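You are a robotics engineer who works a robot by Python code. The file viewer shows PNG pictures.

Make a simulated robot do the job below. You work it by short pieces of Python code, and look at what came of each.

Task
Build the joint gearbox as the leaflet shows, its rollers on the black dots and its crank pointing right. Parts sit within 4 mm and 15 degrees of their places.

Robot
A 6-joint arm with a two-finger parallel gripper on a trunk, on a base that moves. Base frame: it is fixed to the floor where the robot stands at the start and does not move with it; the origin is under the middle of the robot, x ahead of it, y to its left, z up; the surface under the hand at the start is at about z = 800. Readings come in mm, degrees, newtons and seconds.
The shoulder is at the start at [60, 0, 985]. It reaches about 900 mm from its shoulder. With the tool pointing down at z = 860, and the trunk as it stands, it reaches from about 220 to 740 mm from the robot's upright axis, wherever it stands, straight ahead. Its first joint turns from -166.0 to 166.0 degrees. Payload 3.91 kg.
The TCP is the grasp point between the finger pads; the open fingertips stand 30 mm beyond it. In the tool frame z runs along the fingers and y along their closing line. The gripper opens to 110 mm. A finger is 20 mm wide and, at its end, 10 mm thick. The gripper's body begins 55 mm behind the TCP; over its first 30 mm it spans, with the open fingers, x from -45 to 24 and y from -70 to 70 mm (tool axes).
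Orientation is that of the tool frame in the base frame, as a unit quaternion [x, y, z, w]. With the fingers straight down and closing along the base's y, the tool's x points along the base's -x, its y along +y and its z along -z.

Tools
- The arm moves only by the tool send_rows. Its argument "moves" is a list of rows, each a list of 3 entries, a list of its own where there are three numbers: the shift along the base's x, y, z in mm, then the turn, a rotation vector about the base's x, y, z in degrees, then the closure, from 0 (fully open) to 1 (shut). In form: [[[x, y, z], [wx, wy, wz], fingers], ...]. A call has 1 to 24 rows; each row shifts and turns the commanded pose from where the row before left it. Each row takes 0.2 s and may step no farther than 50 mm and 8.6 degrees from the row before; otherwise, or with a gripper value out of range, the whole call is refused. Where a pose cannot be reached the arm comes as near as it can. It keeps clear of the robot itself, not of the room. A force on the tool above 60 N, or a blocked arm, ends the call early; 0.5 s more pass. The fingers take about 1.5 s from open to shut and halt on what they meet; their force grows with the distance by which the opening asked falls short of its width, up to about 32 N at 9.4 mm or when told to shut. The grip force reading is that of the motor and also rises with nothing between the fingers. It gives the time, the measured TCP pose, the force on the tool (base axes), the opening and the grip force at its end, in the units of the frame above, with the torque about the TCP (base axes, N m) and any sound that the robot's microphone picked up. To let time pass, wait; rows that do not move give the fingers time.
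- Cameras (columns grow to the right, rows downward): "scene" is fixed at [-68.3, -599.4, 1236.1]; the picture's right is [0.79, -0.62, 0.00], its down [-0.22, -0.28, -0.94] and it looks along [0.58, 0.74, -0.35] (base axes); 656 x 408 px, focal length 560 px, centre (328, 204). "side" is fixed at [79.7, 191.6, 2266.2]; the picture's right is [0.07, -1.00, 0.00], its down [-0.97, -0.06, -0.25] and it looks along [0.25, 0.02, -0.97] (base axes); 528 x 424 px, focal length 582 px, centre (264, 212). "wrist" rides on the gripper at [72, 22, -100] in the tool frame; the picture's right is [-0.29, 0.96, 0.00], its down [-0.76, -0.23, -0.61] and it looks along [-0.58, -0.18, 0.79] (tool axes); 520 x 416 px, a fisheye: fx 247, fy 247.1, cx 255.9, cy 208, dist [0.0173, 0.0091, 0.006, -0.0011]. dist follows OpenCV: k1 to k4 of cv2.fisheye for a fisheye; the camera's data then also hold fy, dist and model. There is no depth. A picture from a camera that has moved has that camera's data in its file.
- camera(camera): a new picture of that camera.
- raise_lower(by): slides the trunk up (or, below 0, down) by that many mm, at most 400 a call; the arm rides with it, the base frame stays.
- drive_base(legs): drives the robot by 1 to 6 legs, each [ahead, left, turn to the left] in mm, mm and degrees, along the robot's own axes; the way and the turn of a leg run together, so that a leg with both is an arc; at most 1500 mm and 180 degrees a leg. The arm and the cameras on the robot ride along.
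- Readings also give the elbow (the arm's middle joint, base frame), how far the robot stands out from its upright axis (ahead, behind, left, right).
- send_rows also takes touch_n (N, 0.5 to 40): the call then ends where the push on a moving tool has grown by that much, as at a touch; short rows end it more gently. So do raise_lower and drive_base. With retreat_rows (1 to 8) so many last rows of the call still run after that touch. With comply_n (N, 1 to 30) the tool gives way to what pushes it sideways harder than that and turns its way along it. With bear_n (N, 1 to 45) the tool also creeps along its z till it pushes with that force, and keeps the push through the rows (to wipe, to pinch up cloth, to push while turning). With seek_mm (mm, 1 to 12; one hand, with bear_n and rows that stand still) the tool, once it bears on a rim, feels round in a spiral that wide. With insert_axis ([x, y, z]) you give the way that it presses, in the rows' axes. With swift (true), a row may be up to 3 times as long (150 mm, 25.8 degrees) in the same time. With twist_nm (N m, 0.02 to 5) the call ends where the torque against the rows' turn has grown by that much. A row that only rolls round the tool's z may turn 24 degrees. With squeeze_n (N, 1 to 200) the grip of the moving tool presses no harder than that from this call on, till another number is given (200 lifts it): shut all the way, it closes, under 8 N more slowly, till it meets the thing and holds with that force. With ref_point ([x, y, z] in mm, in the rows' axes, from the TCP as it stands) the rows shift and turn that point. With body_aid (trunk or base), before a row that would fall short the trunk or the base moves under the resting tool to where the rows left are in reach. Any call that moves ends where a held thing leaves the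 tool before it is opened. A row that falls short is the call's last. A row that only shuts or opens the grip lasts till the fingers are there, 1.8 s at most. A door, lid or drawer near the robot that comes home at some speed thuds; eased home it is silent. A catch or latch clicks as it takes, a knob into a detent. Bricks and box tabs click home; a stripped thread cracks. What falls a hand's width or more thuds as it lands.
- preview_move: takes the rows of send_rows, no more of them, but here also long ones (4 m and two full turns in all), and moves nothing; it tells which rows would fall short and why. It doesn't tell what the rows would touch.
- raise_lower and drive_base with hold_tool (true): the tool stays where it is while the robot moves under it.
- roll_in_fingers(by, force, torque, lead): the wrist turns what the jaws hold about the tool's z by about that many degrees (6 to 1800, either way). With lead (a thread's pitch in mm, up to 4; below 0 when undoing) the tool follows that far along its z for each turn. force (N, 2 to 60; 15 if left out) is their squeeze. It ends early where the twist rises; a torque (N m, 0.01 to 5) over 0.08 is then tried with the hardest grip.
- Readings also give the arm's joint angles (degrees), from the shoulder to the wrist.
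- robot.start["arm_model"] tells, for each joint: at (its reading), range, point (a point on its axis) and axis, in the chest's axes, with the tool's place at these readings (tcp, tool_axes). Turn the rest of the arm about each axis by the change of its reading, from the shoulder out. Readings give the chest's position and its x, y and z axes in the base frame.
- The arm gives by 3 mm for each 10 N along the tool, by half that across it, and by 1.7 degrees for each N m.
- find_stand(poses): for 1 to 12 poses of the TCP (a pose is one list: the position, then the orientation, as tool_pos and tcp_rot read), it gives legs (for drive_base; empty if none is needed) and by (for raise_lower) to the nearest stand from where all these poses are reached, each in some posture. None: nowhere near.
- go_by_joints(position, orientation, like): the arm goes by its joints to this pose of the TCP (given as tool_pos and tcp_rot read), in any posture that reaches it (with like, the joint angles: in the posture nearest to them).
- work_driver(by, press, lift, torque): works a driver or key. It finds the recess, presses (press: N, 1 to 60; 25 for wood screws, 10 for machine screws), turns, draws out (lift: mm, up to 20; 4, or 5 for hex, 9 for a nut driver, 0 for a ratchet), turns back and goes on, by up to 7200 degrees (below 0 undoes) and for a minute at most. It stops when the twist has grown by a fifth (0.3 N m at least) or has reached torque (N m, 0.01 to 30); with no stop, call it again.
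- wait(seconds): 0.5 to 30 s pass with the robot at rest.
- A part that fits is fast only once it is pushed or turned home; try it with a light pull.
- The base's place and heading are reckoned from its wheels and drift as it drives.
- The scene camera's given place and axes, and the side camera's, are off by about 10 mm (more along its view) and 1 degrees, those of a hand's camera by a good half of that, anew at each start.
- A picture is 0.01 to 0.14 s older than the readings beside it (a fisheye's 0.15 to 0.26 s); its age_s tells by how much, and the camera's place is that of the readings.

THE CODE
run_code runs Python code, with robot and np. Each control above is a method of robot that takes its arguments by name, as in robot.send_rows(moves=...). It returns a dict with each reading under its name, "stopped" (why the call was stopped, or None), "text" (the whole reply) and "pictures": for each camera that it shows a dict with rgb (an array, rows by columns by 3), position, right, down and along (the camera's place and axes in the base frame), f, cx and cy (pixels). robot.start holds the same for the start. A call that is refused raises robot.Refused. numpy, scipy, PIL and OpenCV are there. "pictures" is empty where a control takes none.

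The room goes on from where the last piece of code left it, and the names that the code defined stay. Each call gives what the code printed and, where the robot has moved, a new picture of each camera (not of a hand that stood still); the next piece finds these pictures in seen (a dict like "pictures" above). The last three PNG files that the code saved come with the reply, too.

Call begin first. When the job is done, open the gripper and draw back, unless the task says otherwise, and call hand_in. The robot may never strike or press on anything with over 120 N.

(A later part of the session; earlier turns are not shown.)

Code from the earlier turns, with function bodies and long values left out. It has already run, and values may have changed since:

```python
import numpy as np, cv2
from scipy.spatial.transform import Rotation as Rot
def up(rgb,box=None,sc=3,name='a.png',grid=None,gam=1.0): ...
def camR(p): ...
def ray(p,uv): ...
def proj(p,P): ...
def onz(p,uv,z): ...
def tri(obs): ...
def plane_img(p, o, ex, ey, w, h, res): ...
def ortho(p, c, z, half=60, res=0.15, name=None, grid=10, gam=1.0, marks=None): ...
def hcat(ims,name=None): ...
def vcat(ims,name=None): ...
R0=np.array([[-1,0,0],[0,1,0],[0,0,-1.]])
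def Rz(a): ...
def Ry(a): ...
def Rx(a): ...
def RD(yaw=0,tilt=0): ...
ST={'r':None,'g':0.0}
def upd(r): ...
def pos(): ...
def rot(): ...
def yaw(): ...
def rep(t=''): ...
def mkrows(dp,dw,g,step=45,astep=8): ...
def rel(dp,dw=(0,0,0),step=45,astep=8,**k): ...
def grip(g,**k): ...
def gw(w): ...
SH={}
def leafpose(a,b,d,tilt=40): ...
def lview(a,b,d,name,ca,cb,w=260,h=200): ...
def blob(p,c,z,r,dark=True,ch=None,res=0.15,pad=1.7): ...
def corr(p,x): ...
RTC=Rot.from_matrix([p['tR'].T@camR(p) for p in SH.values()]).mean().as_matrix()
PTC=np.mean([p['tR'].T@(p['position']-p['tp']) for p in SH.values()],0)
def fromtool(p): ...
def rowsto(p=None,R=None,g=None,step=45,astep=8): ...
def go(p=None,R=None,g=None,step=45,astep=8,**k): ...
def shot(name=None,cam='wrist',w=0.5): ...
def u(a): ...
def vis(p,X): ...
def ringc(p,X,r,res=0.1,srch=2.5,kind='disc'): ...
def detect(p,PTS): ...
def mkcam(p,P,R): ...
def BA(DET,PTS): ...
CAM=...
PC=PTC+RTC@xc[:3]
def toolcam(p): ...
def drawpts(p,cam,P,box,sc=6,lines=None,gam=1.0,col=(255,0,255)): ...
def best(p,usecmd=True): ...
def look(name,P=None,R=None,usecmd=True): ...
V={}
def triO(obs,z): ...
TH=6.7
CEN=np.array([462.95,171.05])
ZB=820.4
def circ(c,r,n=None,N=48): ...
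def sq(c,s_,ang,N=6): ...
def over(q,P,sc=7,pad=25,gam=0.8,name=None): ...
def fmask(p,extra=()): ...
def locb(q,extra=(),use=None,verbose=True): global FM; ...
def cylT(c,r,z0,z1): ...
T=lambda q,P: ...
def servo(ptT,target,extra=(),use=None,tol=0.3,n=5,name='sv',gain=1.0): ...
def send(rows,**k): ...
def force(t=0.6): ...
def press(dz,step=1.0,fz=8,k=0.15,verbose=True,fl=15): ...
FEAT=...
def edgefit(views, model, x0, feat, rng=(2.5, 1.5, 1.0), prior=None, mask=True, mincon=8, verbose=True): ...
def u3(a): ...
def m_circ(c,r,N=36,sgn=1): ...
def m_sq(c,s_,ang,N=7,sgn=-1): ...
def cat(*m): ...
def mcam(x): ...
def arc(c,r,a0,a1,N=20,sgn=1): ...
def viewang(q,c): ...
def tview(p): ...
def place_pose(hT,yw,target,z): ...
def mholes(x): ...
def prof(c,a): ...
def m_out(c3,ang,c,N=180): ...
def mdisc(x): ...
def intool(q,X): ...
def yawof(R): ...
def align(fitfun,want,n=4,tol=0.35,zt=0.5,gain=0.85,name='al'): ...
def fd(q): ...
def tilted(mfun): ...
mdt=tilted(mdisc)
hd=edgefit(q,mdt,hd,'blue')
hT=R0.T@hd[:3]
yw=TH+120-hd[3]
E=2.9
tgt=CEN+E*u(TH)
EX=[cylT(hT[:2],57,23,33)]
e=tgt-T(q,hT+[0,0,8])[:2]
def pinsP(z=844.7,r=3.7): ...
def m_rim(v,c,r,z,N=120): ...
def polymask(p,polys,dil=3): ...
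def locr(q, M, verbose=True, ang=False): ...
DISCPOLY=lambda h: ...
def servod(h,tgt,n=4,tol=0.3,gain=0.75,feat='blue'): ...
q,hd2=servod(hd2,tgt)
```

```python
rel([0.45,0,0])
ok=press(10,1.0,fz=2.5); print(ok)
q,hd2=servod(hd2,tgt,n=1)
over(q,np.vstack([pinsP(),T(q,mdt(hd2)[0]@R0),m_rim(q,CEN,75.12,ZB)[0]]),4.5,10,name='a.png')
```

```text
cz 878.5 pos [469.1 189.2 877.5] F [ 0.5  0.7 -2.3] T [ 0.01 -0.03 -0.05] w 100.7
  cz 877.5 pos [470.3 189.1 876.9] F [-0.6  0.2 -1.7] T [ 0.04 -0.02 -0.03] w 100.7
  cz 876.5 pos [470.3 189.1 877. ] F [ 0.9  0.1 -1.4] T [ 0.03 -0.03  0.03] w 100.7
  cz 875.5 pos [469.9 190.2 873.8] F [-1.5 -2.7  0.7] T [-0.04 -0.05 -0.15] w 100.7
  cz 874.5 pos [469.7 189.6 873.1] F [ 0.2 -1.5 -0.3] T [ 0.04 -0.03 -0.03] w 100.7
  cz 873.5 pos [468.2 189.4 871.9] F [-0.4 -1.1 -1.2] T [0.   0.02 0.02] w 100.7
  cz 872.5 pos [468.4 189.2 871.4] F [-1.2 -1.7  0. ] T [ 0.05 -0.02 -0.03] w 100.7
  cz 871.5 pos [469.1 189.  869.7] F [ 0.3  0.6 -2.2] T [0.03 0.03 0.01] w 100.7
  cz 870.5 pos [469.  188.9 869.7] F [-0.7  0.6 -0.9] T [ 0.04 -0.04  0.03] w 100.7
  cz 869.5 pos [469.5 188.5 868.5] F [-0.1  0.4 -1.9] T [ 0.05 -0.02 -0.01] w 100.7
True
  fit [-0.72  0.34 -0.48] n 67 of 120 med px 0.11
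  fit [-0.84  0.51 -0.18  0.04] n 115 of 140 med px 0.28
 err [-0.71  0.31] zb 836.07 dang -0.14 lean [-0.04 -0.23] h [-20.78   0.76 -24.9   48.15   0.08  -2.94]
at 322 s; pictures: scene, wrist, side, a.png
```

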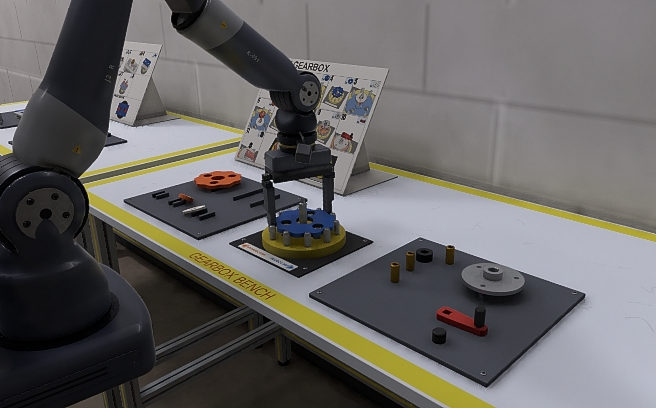

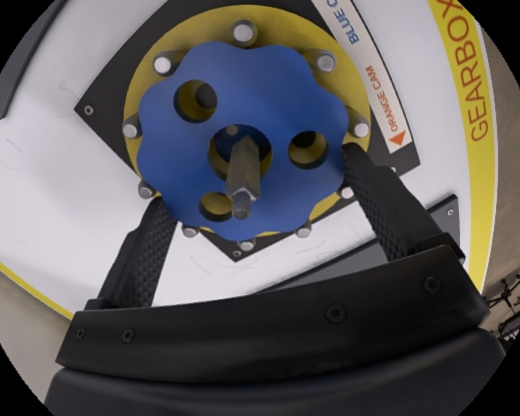

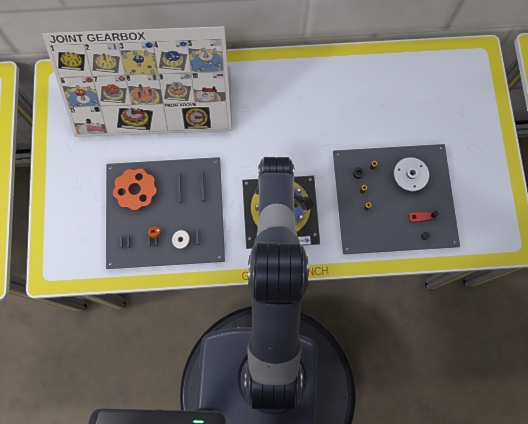

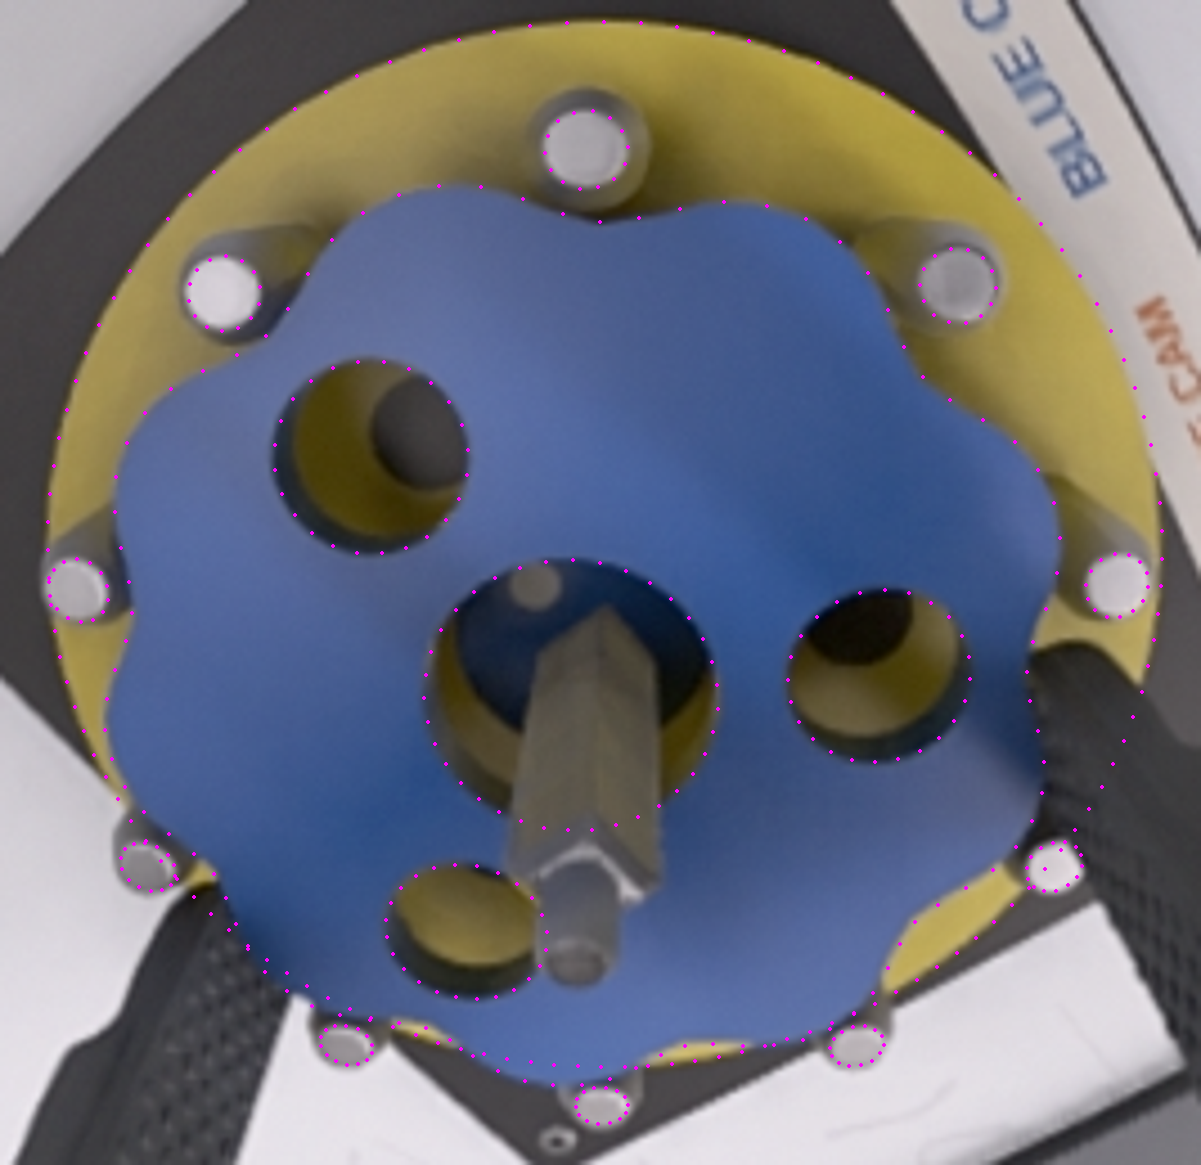

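```python
ok=press(6,1.5,fz=2.5); q,hd2=servod(hd2,tgt,n=1)
if ok: ok=press(13,1.0,fz=3); print(ok)
q,hd2=servod(hd2,tgt,n=1)
over(q,np.vstack([pinsP(),T(q,mdt(hd2)[0]@R0),m_rim(q,CEN,75.12,ZB)[0]]),4,10,name='a.png')
```

```text
cz 868.0 pos [469.1 188.7 867.5] F [-0.4  0.5 -0.9] T [ 0.03  0.02 -0.01] w 100.7
  cz 866.5 pos [468.7 188.7 865.4] F [-0.4  0.3 -1.6] T [ 0.   -0.03  0.  ] w 100.7
  cz 865.0 pos [469.2 187.1 864.1] F [-1.3  0.3 -2.1] T [ 0.04  0.   -0.03] w 100.7
  cz 863.5 pos [468.5 188.2 861.2] F [-0.2  0.7 -0.8] T [0.05 0.04 0.01] w 100.7
  fit [-0.94  0.42 -0.19] n 80 of 120 med px 0.13
  fit [-0.99  0.48  0.12  0.03] n 112 of 140 med px 0.26
 err [-0.53  0.53] zb 828.97 dang -0.08 lean [-0.16 -0.14] h [-20.74   0.79 -24.95  48.21  -0.01  -2.83]
  cz 862.5 pos [468.5 188.2 861.2] F [-1.   1.2 -1.6] T [ 0.06  0.02 -0.05] w 100.7
  cz 861.5 pos [468.6 188.7 860.4] F [-0.4 -0.6 -1.2] T [ 0.01  0.03 -0.01] w 100.7
  cz 860.5 pos [468.7 188.4 860.4] F [-0.4  0.2 -1.8] T [ 0.05  0.01 -0.02] w 100.7
  cz 859.5 pos [468.2 188.9 858.8] F [ 0.7  1.  -0.4] T [0.03 0.02 0.03] w 100.7
  cz 858.5 pos [467.5 189.1 858. ] F [ 1.1  0.4 -1.4] T [ 0.04 -0.01  0.07] w 100.7
  cz 857.5 pos [469.2 190.1 856.2] F [-1.2 -0.2 -1.2] T [ 0.03 -0.04  0.02] w 100.7
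  cz 856.5 pos [468.6 188.1 855.7] F [ 1.7 -0.9 -1.3] T [-0.03 -0.04  0.02] w 100.7
  cz 855.5 pos [468.2 189.7 855. ] F [-0.6 -0.5 -1.6] T [0.08 0.01 0.03] w 100.7
  cz 854.5 pos [468.2 189.6 855. ] F [ 0.3  0.6 -2. ] T [-0.01  0.05  0.01] w 100.7
  cz 853.5 pos [469.  189.4 853.7] F [-0.7 -0.2 -0.1] T [-0.08  0.03 -0.03] w 100.7
  cz 852.5 pos [469.2 189.5 853.2] F [-1.3 -1.5 -0.9] T [-0.1   0.05 -0.09] w 100.7
  cz 851.5 pos [469.5 188.1 851.2] F [-1.9 -1.4  0.9] T [-0.14  0.04 -0.12] w 100.7
  cz 850.5 pos [467.5 189.8 851.1] F [-0.2 -1.1  1.8] T [-0.15 -0.22 -0.06] w 100.7
True
  fit [-1.5  -0.26 -0.9 ] n 70 of 120 med px 0.11
  fit [-1.63 -0.19 -0.36 -0.01] n 108 of 140 med px 0.26
 err [-0.36 -0.74] zb 819.07 dang -0.03 lean [ 0.12 -0.02] h [-20.68   0.74 -24.01  48.21   0.07  -0.09]
at 338 s; pictures: scene, wrist, side, a.png
```

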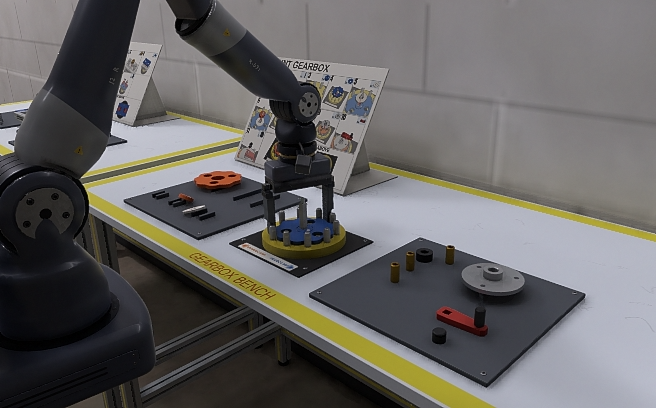

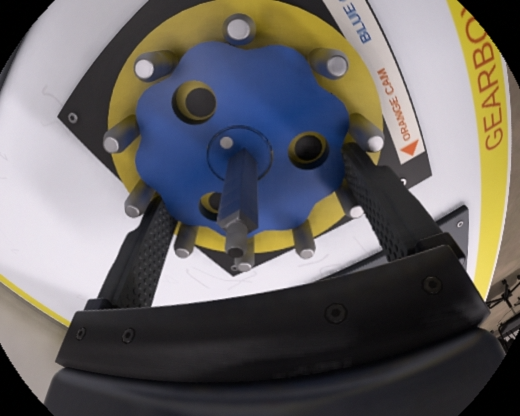

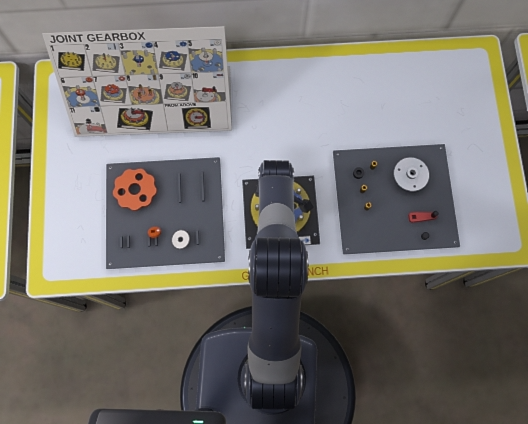

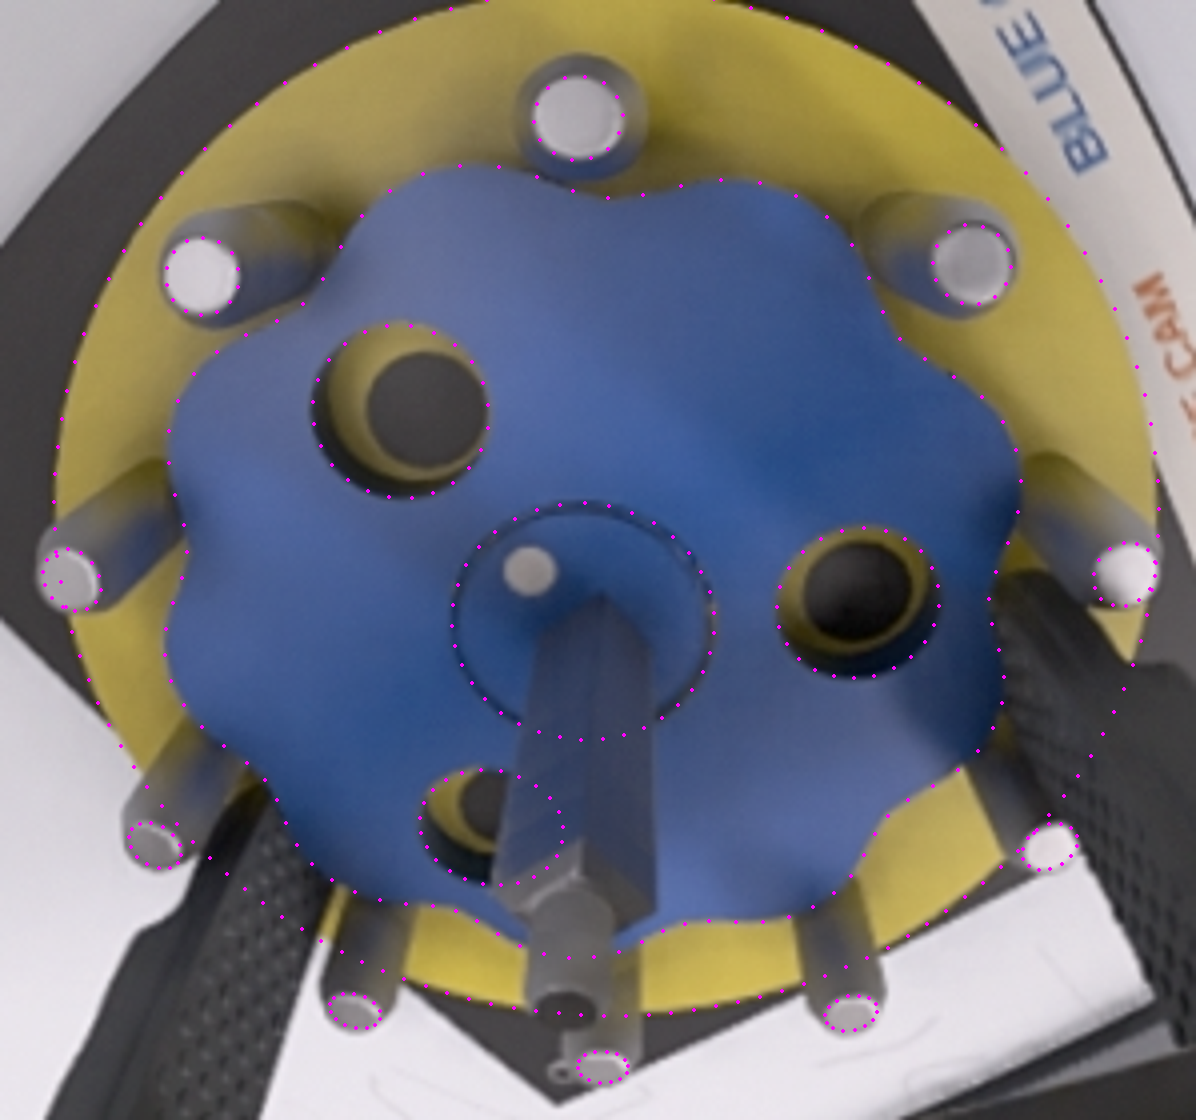

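```python
rel([0,0,1.0]); grip(gw(108)); rep()
rel([0,0,30],step=5,touch_n=6); rep()
rel([0,0,65],step=25)
q=locb(look('e0',[CEN[0]+10,CEN[1],935],RD(30)),use=range(4,18))
x=edgefit(q,mdisc,[*tgt,828.4,TH],'blue'); print(x[:2]-CEN)
ortho(q,CEN,828.4,70,0.15,name='a.png')
grip(0)
go([400,380,930],RD(6))
look('w0',[366,418,875],RD(6)); look('w1',[366,418,875],RD(96)); look('w2',[366,418,875],RD(-84))
look('o0',[378,486,875],RD(-84)); look('o1',[378,486,875],RD(6)); look('o2',[378,486,875],RD(96))
vcat([hcat([ortho(V[n],(366,416),815,36,0.13,grid=10,gam=0.8) for n in('w0','w1','w2')]),hcat([ortho(V[n],(376,486),818,36,0.13,grid=10,gam=0.8) for n in('o0','o1','o2')])],'b.png')
```

```text
t 339.1 pos [467.1 188.6 849.9] yaw 78.4 lean [0.18 0.14] F [0.6, -0.1, -0.1] T [0.01, 0.01, 0.0] w 107.8 ff 0.2 stop None []
 t 340.7 pos [467.7 190.1 880.6] yaw 78.4 lean [0.18 0.14] F [-0.7, 0.2, 0.4] T [-0.01, -0.01, -0.02] w 107.8 ff 0.1 stop None []
locb dP [ 0.95 -0.19 -0.77] P [474.85 171.31 934.03] P-cmd [ 1.9   0.26 -0.97] lean [-0.29 -0.13] {4: 0.1, 5: 0.3, 6: 0.5, 7: 0.8, 8: 0.3, 9: 0.2, 10: 0.2, 11: 0.2, 12: 0.3, 13: 0.1, 14: 0.3, 15: 0.3, 16: 0.4, 17: 0.2}
  fit [463.66 168.33 826.72   6.74] n 170 of 198 med px 0.16
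[ 0.71 -2.72]
at 358 s; pictures: scene, wrist, side, a.png, b.png
```

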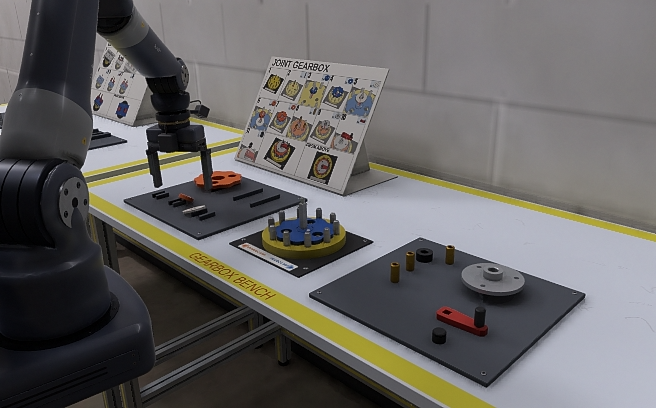

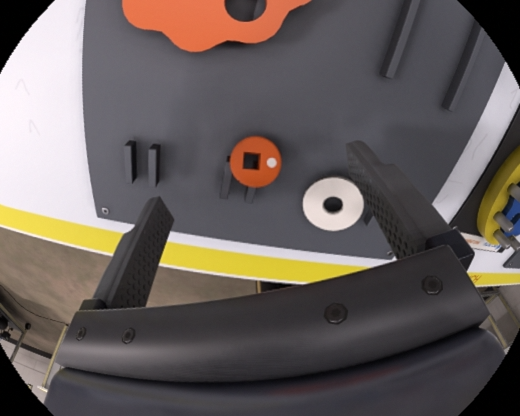

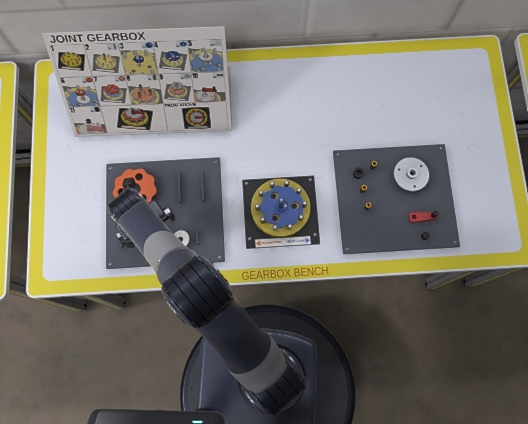

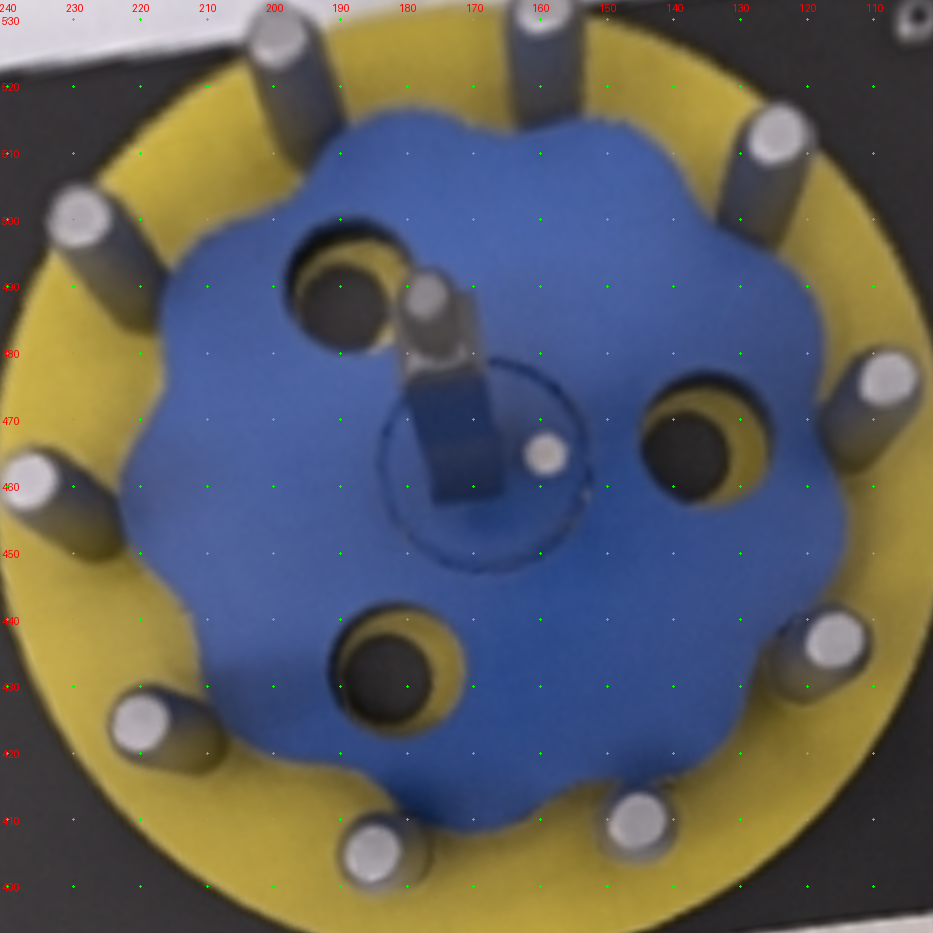

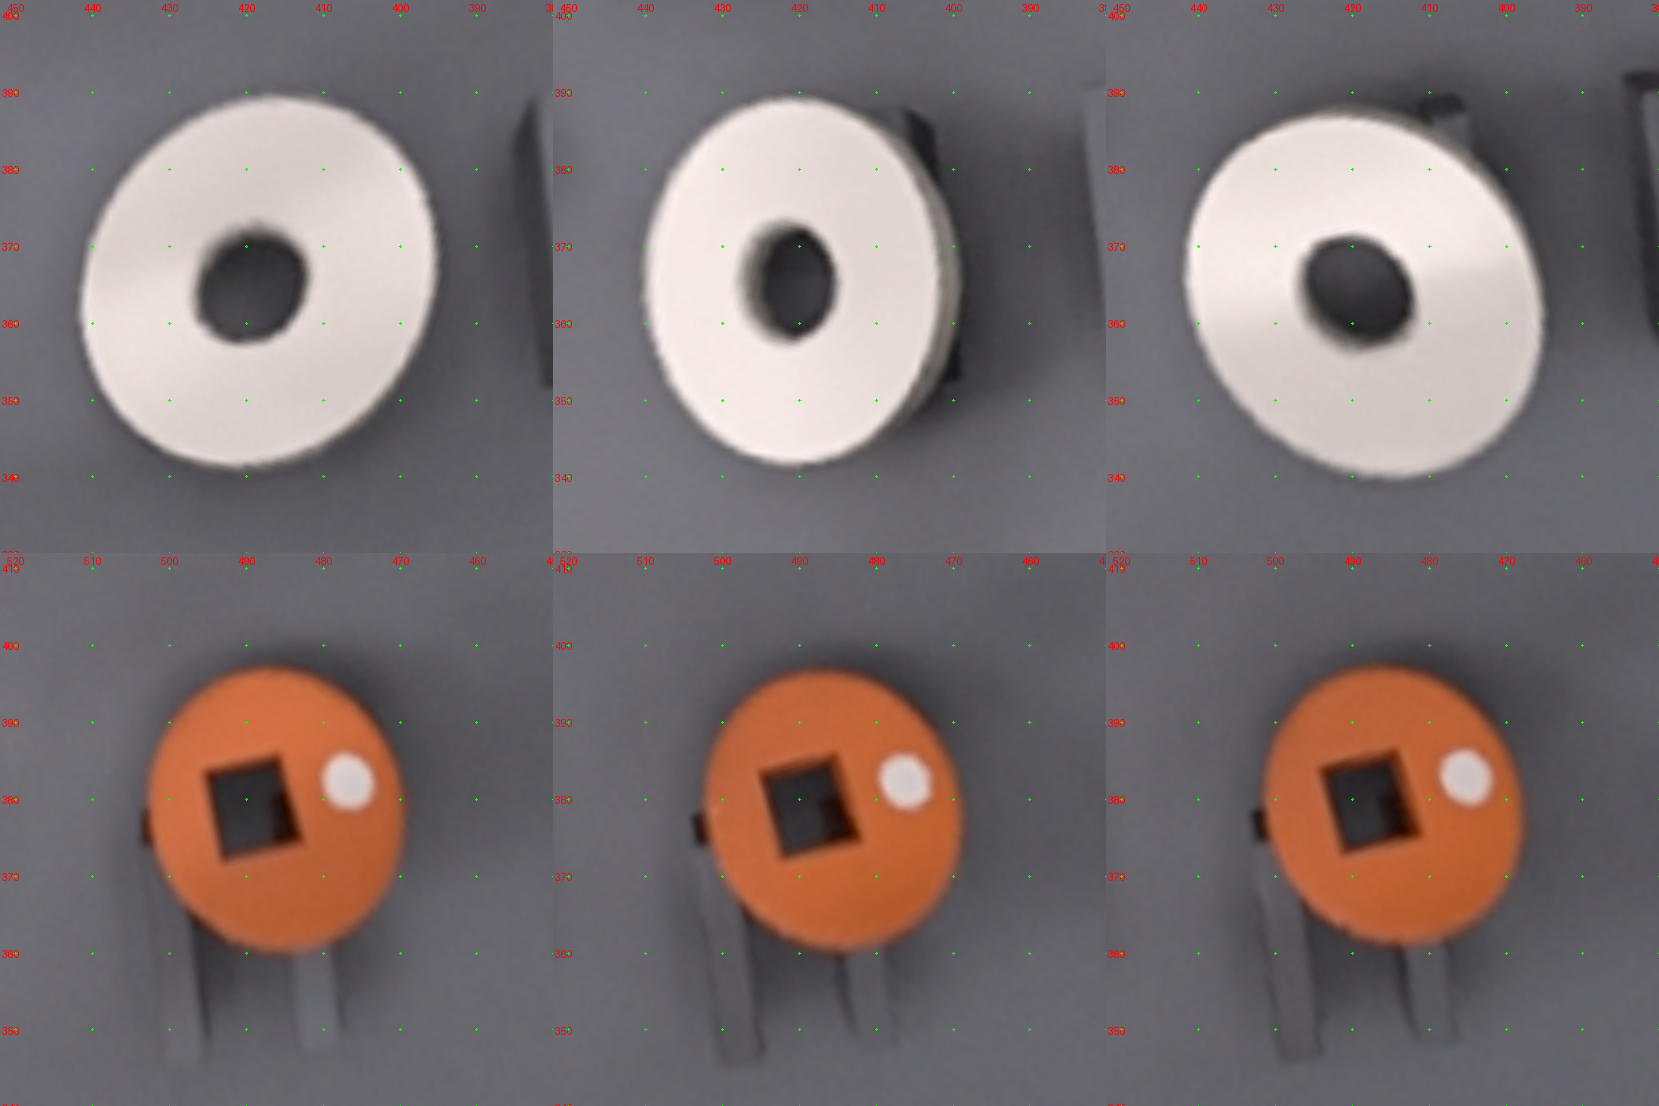

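```python
for n in('w0','w1','w2','o0','o1','o2'): print(n,V[n]['tp'],V[n]['cp'],yawof(V[n]['R']),V[n]['q'])
print(ST['r']['text'])
```

```text
w0 [368.  418.7 877.3] [366. 418. 875.] 5.791096671546541 [-37.0, 31.3, 0.0, 96.4, 0.2, 52.4, 30.8]
w1 [365.9 418.8 874.6] [366. 418. 875.] 95.98619801898504 [-37.1, 31.4, 0.0, 97.0, 0.2, 51.6, -59.3]
w2 [365.5 419.3 875.1] [366. 418. 875.] -150.12222360621988 [-37.4, 31.3, 0.0, 97.0, -0.3, 51.7, -172.6]
o0 [380.1 487.6 873.2] [378. 486. 875.] -150.1508027075097 [-43.2, 38.0, 0.0, 85.8, -0.3, 56.2, -166.8]
o1 [377.9 490.1 873. ] [378. 486. 875.] -143.25359796464147 [-43.9, 37.9, 0.0, 85.8, -1.5, 56.2, -172.2]
o2 [377.4 489.6 873.1] [378. 486. 875.] -142.59993419188137 [-44.2, 38.0, 0.0, 85.8, -1.9, 56.3, -172.4]
clock: 358.1
tool_pos: [377.4, 489.6, 873.1]
tcp_rot: [0.947, 0.321, 0.006, 0.013]
contact_force: [-0.6, 0.0, 0.7]
mean force: [-0.04, 0.14, 0.19]
torque: [-0.01, 0.01, 0.04]
grip_width: 107.8
finger_force: 0.1
joint angles: [-44.2, 38.0, 0.0, 85.8, -1.9, 56.3, -172.4]
elbow: [182.2, 307.4, 1289.2]
trunk travel left (down, up): [-425.0, 165.0]
robot x, y, heading: [-20.9, 174.1, -0.4]
stands out: [489.0, 296.0, 382.0, 296.0]
chest position: [-21.1, 173.5, 985.1]
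chest axes: [[1.0, -0.0046, -0.0005], [0.0046, 1.0, -0.0012], [0.0005, 0.0012, 1.0]]
at 358 s; pictures: none, as the robot has not moved
```

```python
ST['cp']=pos(); ST['cR']=rot()
rel([0,0,10],[0,0,-24]); rep(); print(yawof(ST['cR']),ST['cp'],ST['r']['joint angles'])
```

```text
t 359.0 pos [377.8 490.  882.6] yaw -166.8 lean [ 0.53 -1.55] F [-0.4, -0.8, 0.6] T [0.0, 0.04, 0.04] w 107.8 ff 0.0 stop None []
-166.54780177888483 [377.4 489.6 883.1] [-44.0, 37.3, 0.0, 84.6, -1.7, 58.8, -148.6]
at 359 s; pictures: scene, wrist, side
```

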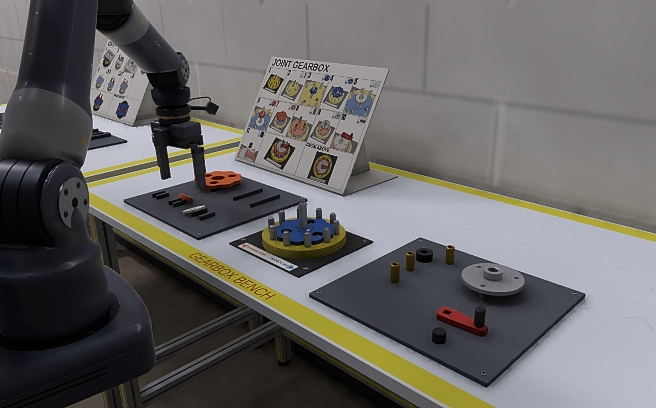

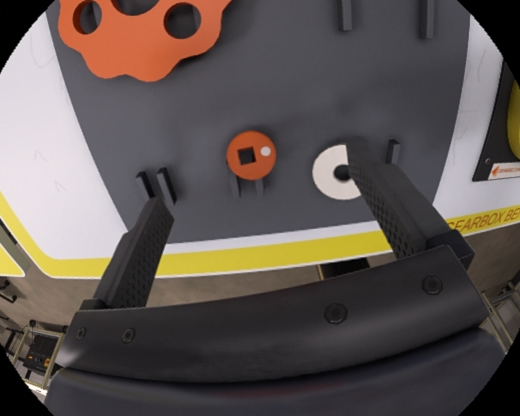

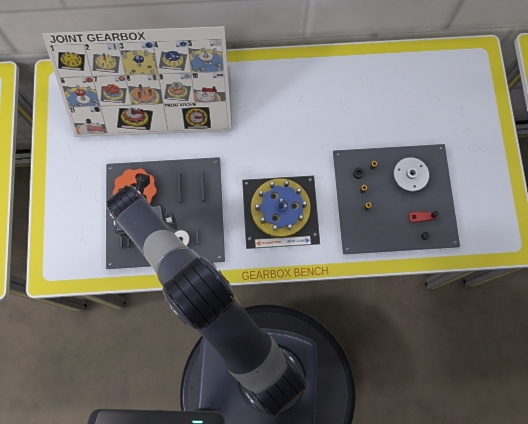

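```python
def rowsto(p=None,R=None,g=None,step=45,astep=8):
    dp=np.zeros(3) if p is None else np.array(p,float)-ST['cp']
    gg=ST['g'] if g is None else g
    if R is None: return mkrows(dp,np.zeros(3),gg,step,astep)
    dw=Rot.from_matrix(R@ST['cR'].T).as_rotvec(degrees=True)
    P1=ST['cp']+dp; az=lambda P:np.degrees(np.arctan2(P[1]-173,P[0]-40))
    q6=ST['r']['joint angles'][6]+az(P1)-az(ST['cp'])-dw[2]
    if abs(q6)>180 and abs(dw[2])>20:
        a=np.linalg.norm(dw); dw=dw*(a-360)/a
    return mkrows(dp,dw,gg,step,astep)
def resync(names):
    d=np.mean([(V[n]['tp']+V[n]['position']-V[n]['R']@PC*0-V[n]['R']@PC)/2-V[n]['cp'] for n in names],0)
    d=np.mean([(SH[n]['tp']+SH[n]['position']-camR(SH[n])@RTC.T@PTC)/2-SH[n]['cp'] for n in names],0)
    w=np.mean([Rot.from_matrix(V[n]['R']@V[n]['cR'].T).as_rotvec(degrees=True) for n in names],0)
    print('resync',d,w); ST['cp']=ST['cp']+d; ST['cR']=Rot.from_rotvec(w,degrees=True).as_matrix()@ST['cR']
V['o3']=V['o0']; V['w3']=V['w2']
look('o2',[378,486,880],RD(96),usecmd=False); look('o1',[378,486,880],RD(6),usecmd=False); look('o0',[378,486,880],RD(-84),usecmd=False); look('w2',[366,418,880],RD(-84),usecmd=False)
resync(['o2','o1','o0','w2'])
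def tiltm(mfun,k):
    def m(x):
        P,N=mfun(x); R=Rot.from_rotvec([x[3],x[4],0],degrees=True).as_matrix()
        return P@R.T+x[:3],N@R.T
    m.up=lambda x:Rot.from_rotvec([x[3],x[4],0],degrees=True).as_matrix()[:,2]
    return m
mwash=tiltm(lambda x:cat(m_circ([0,0,0],x[5],48),m_circ([0,0,0],x[6],24,-1)),0)
xw=edgefit([V[n] for n in('w0','w2','w3')],mwash,[365.5,419,815.5,-22,0,23.5,7.5],'lum')
hcat([over(V[n],mwash(xw)[0],6,12) for n in('w0','w1','w2')],'a.png')
moc=tiltm(lambda x:mcam([0,0,0,x[5],10.2,12.5,3.0]),0)
xo=edgefit([V[n] for n in('o0','o1','o2','o3')],moc,[379.5,489.5,818,0,30,12],'orange',rng=(3,2,1.5,1))
hcat([over(V[n],moc(xo)[0],7,25) for n in('o0','o1','o2')],'b.png')
```

```text
resync [-0.56 -0.8  -0.12] [-0.16 -0.01  0.08]
  fit [364.44 419.53 816.63 -16.95  -1.35  23.03   7.38] n 216 of 216 med px 0.24
  fit [381.01 489.62 821.93  -3.2   24.25  13.88] n 176 of 176 med px 0.42
at 370 s; pictures: scene, wrist, side, a.png, b.png
```

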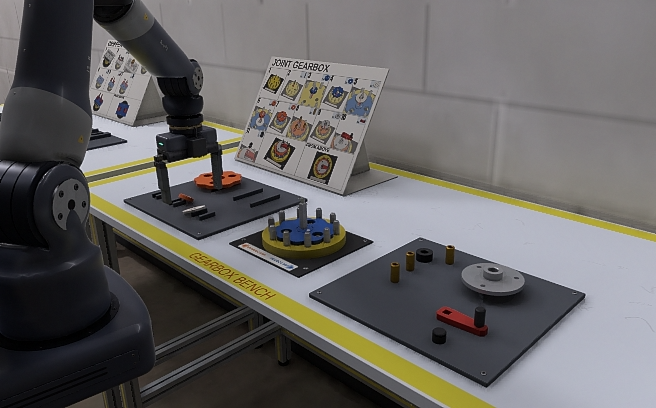

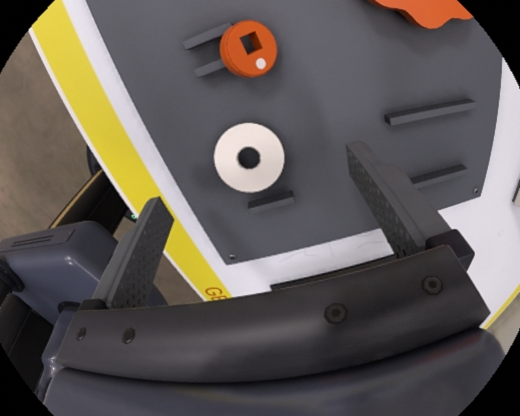

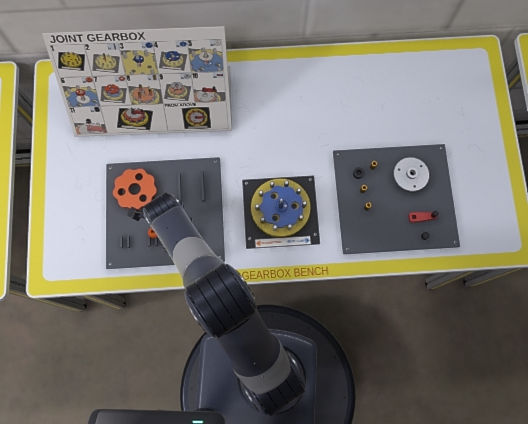

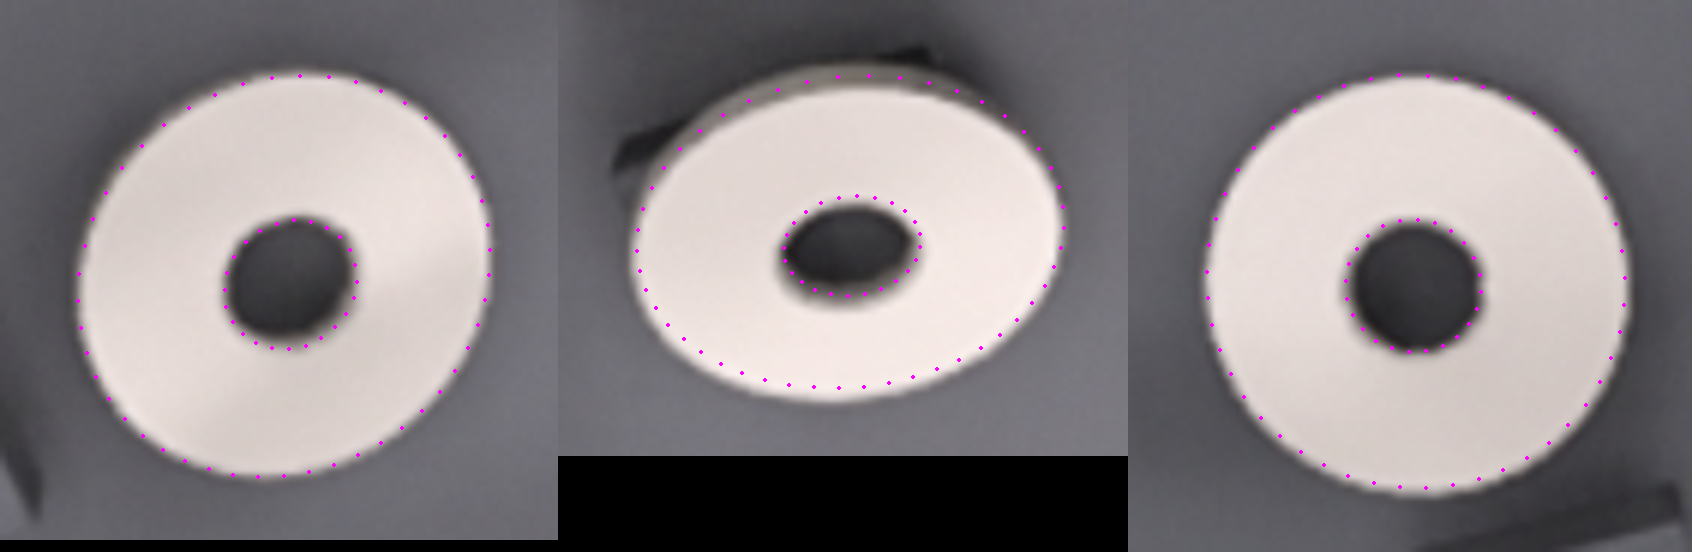

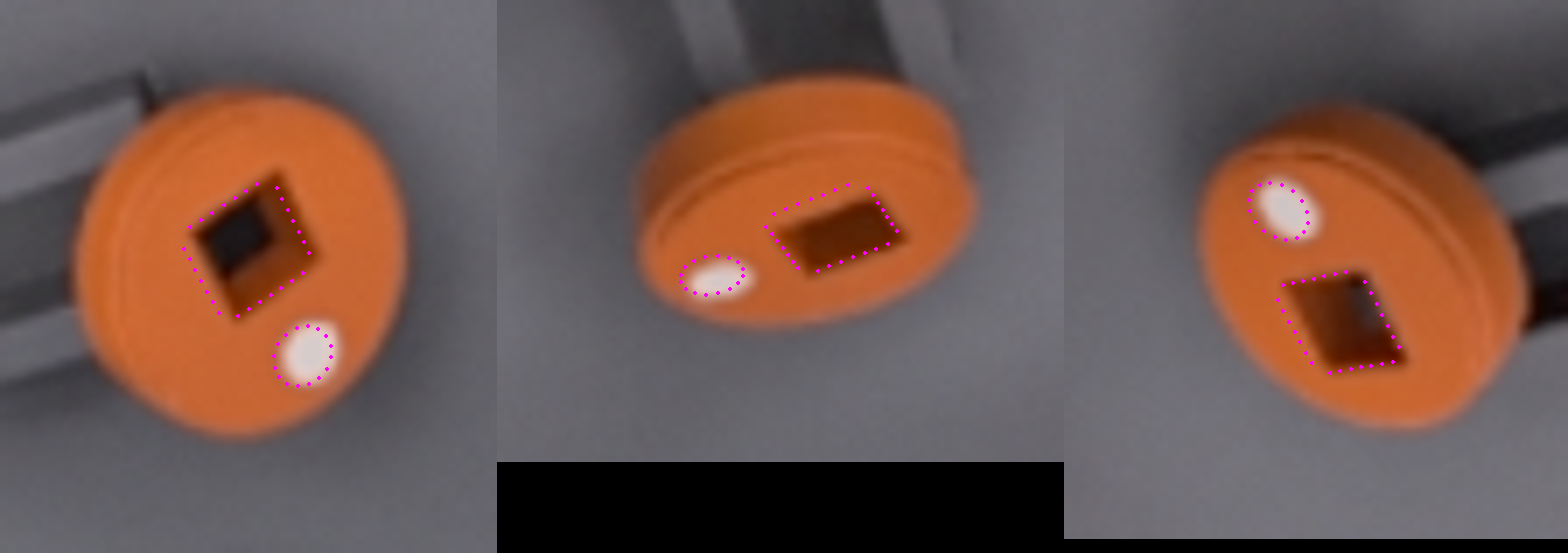

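```python
def shiftv(v,d):
    o=mkcam(v,v['position']-d,camR(v)); o['P']=v['P']-d; o['R']=v['R']; return o
def multifit(names,model,x0,feat,it=4,rng=(2,1.2,1),sig=0.8):
    vs=[V[n] for n in names]; x=np.array(x0,float)
    for i in range(it):
        ds=[]
        for v in vs:
            def m(d): 
                P,N=model(x); return P+d,N
            if hasattr(model,'up'): m.up=lambda d:model.up(x)
            ds.append(edgefit(v,m,[0,0,0],feat,rng=rng,prior=[sig/4]*3,verbose=False))
        ds=np.array(ds); x[:3]+=ds.mean(0); ds-=ds.mean(0)
        v2=[shiftv(v,d) for v,d in zip(vs,ds)]
        x=edgefit(v2,model,x,feat,rng=rng[1:],verbose=(i==it-1))
    print(ds); return x,v2
xw,vv=multifit(['w0','w1','w2','w3'],mwash,xw,'lum')
hcat([over(v,mwash(xw)[0],6,12) for v in vv[:3]],'a.png')
xo,vv=multifit(['o0','o1','o2','o3'],moc,xo,'orange')
hcat([over(v,moc(xo)[0],7,25) for v in vv[:3]],'b.png')
```

```text
fit [364.74 419.78 817.25 -17.07  -2.03  23.03   7.49] n 288 of 288 med px 0.12
[[-0.15 -0.22 -1.22]
 [ 0.23  0.48  0.52]
 [-0.1  -0.19  0.7 ]
 [ 0.02 -0.07 -0.  ]]
  fit [381.29 489.86 821.71  -4.55  32.07  13.61] n 176 of 176 med px 0.13
[[ 0.7  -0.1   0.01]
 [ 0.72  0.43 -0.04]
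 [-1.08 -0.03 -0.06]
 [-0.34 -0.3   0.09]]
at 370 s; pictures: a.png, b.png
```

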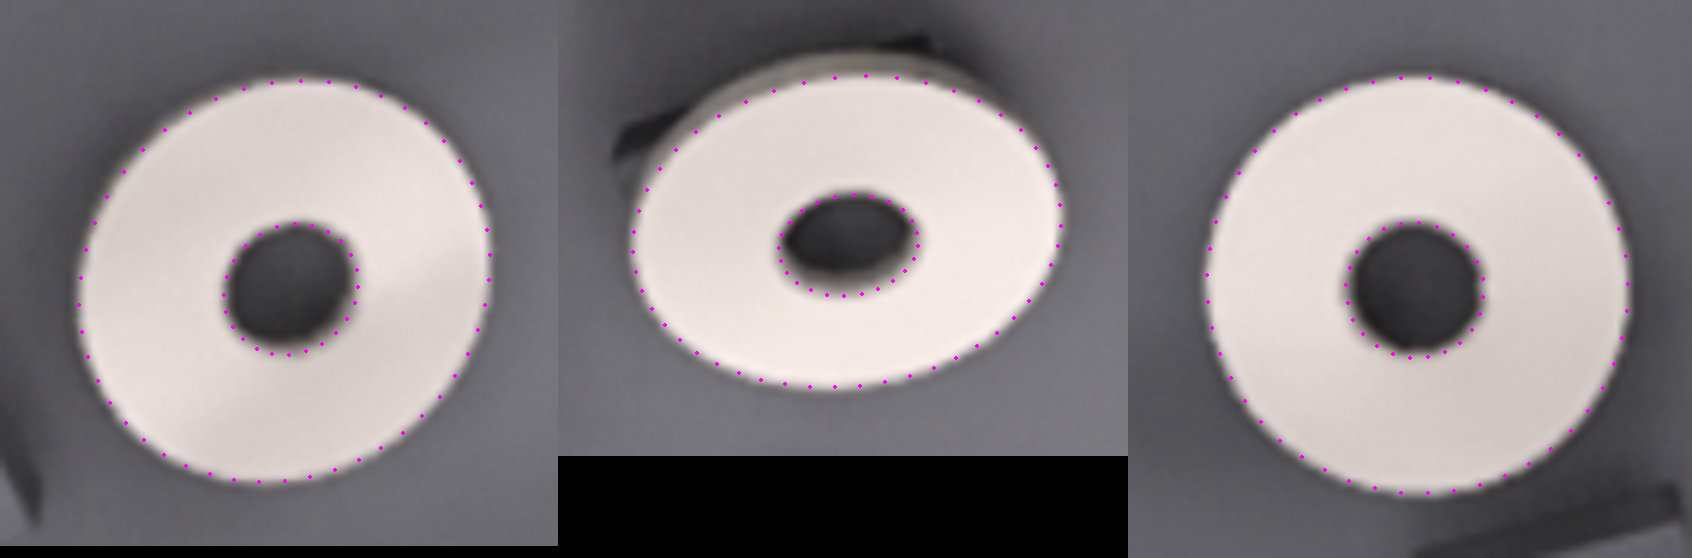

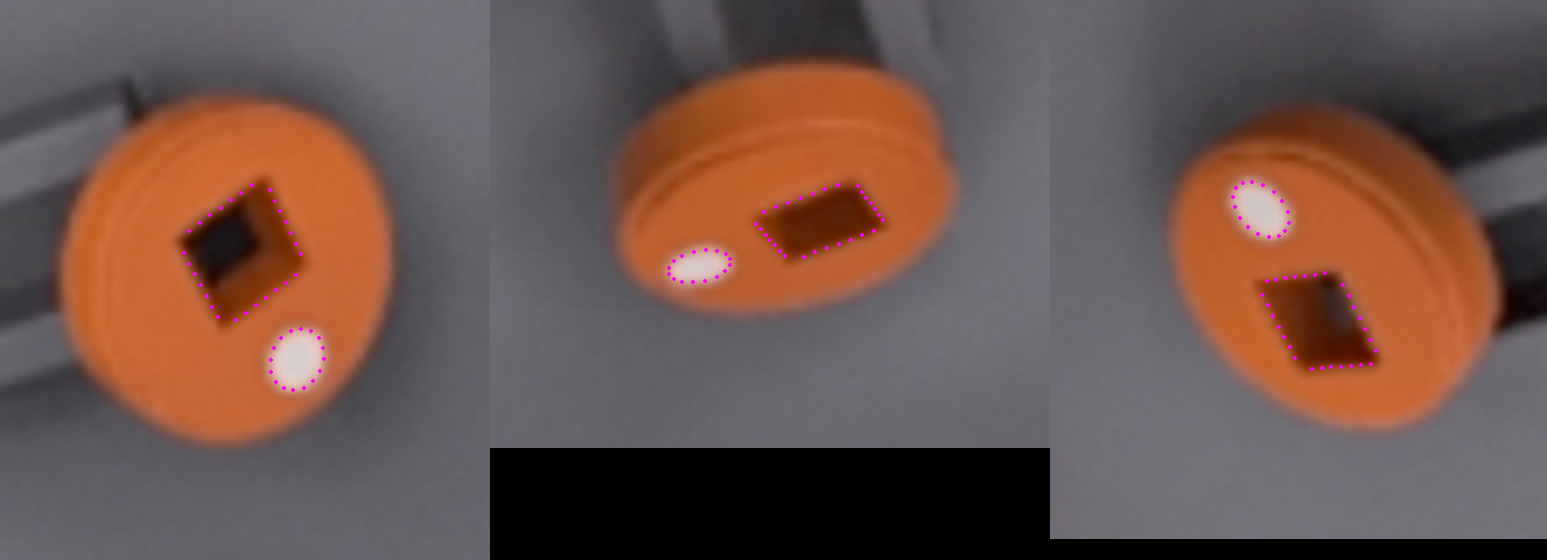

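```python
Rt=Rot.from_rotvec([xw[3],xw[4],0],degrees=True).as_matrix(); Rw=Rt@RD(-83.3)
grip(gw(58))
want=np.array([-3,0.6,26.8])
go(xw[:3]-Rw@(want+[0,0,20]),Rw)
def fw(q):
    x=edgefit(q,mwash,xw,'lum',prior=[9,9,9,1,1,.005,9],verbose=False); return x[:3],x
q,x=align(fw,want+[0,0,10],n=2,tol=0.7,zt=1)
xw=x
rel(Rw@[0,0,8],step=1.5,touch_n=2.5); rep()
q,x=align(fw,want,n=4,tol=0.6,zt=0.5,gain=0.8); print(force())
over(q,mwash(x)[0],7,40,name='a.png')
```

```text
in tool [-5.6   0.67 47.13] yaw -83.32 lean [  2.1  -16.74] [364.85 418.69 817.12 -17.51  -2.14  23.03   6.93]
 in tool [-2.63  1.71 38.33] yaw -83.46 lean [  2.06 -16.8 ] [365.55 418.68 816.98 -17.66  -2.17  23.03   7.07]
 t 375.8 pos [361.4 430.1 846.6] yaw -83.6 lean [  2.06 -16.74] F [-0.9, -0.4, 0.6] T [-0.02, 0.0, -0.02] w 58.3 ff 0.1 stop None []
 in tool [-1.98  2.37 31.67] yaw -83.49 lean [  2.14 -16.64] [365.46 418.72 816.54 -17.45  -2.05  23.03   7.6 ]
 in tool [-3.36  0.43 27.66] yaw -83.45 lean [  2.11 -16.66] [366.36 418.6  816.57 -17.54  -2.16  23.03   7.02]
 in tool [-3.33  0.45 27.64] yaw -83.45 lean [  2.11 -16.66] [366.34 418.44 816.39 -17.49  -2.06  23.03   6.94]
 in tool [-3.87  0.79 26.64] yaw -83.42 lean [  2.13 -16.71] [365.71 418.3  816.85 -17.63  -2.25  23.03   7.06]
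(array([-0.1, -0.3,  0.6]), array([-0.01,  0.  , -0.01]))
at 380 s; pictures: scene, wrist, side, a.png
```

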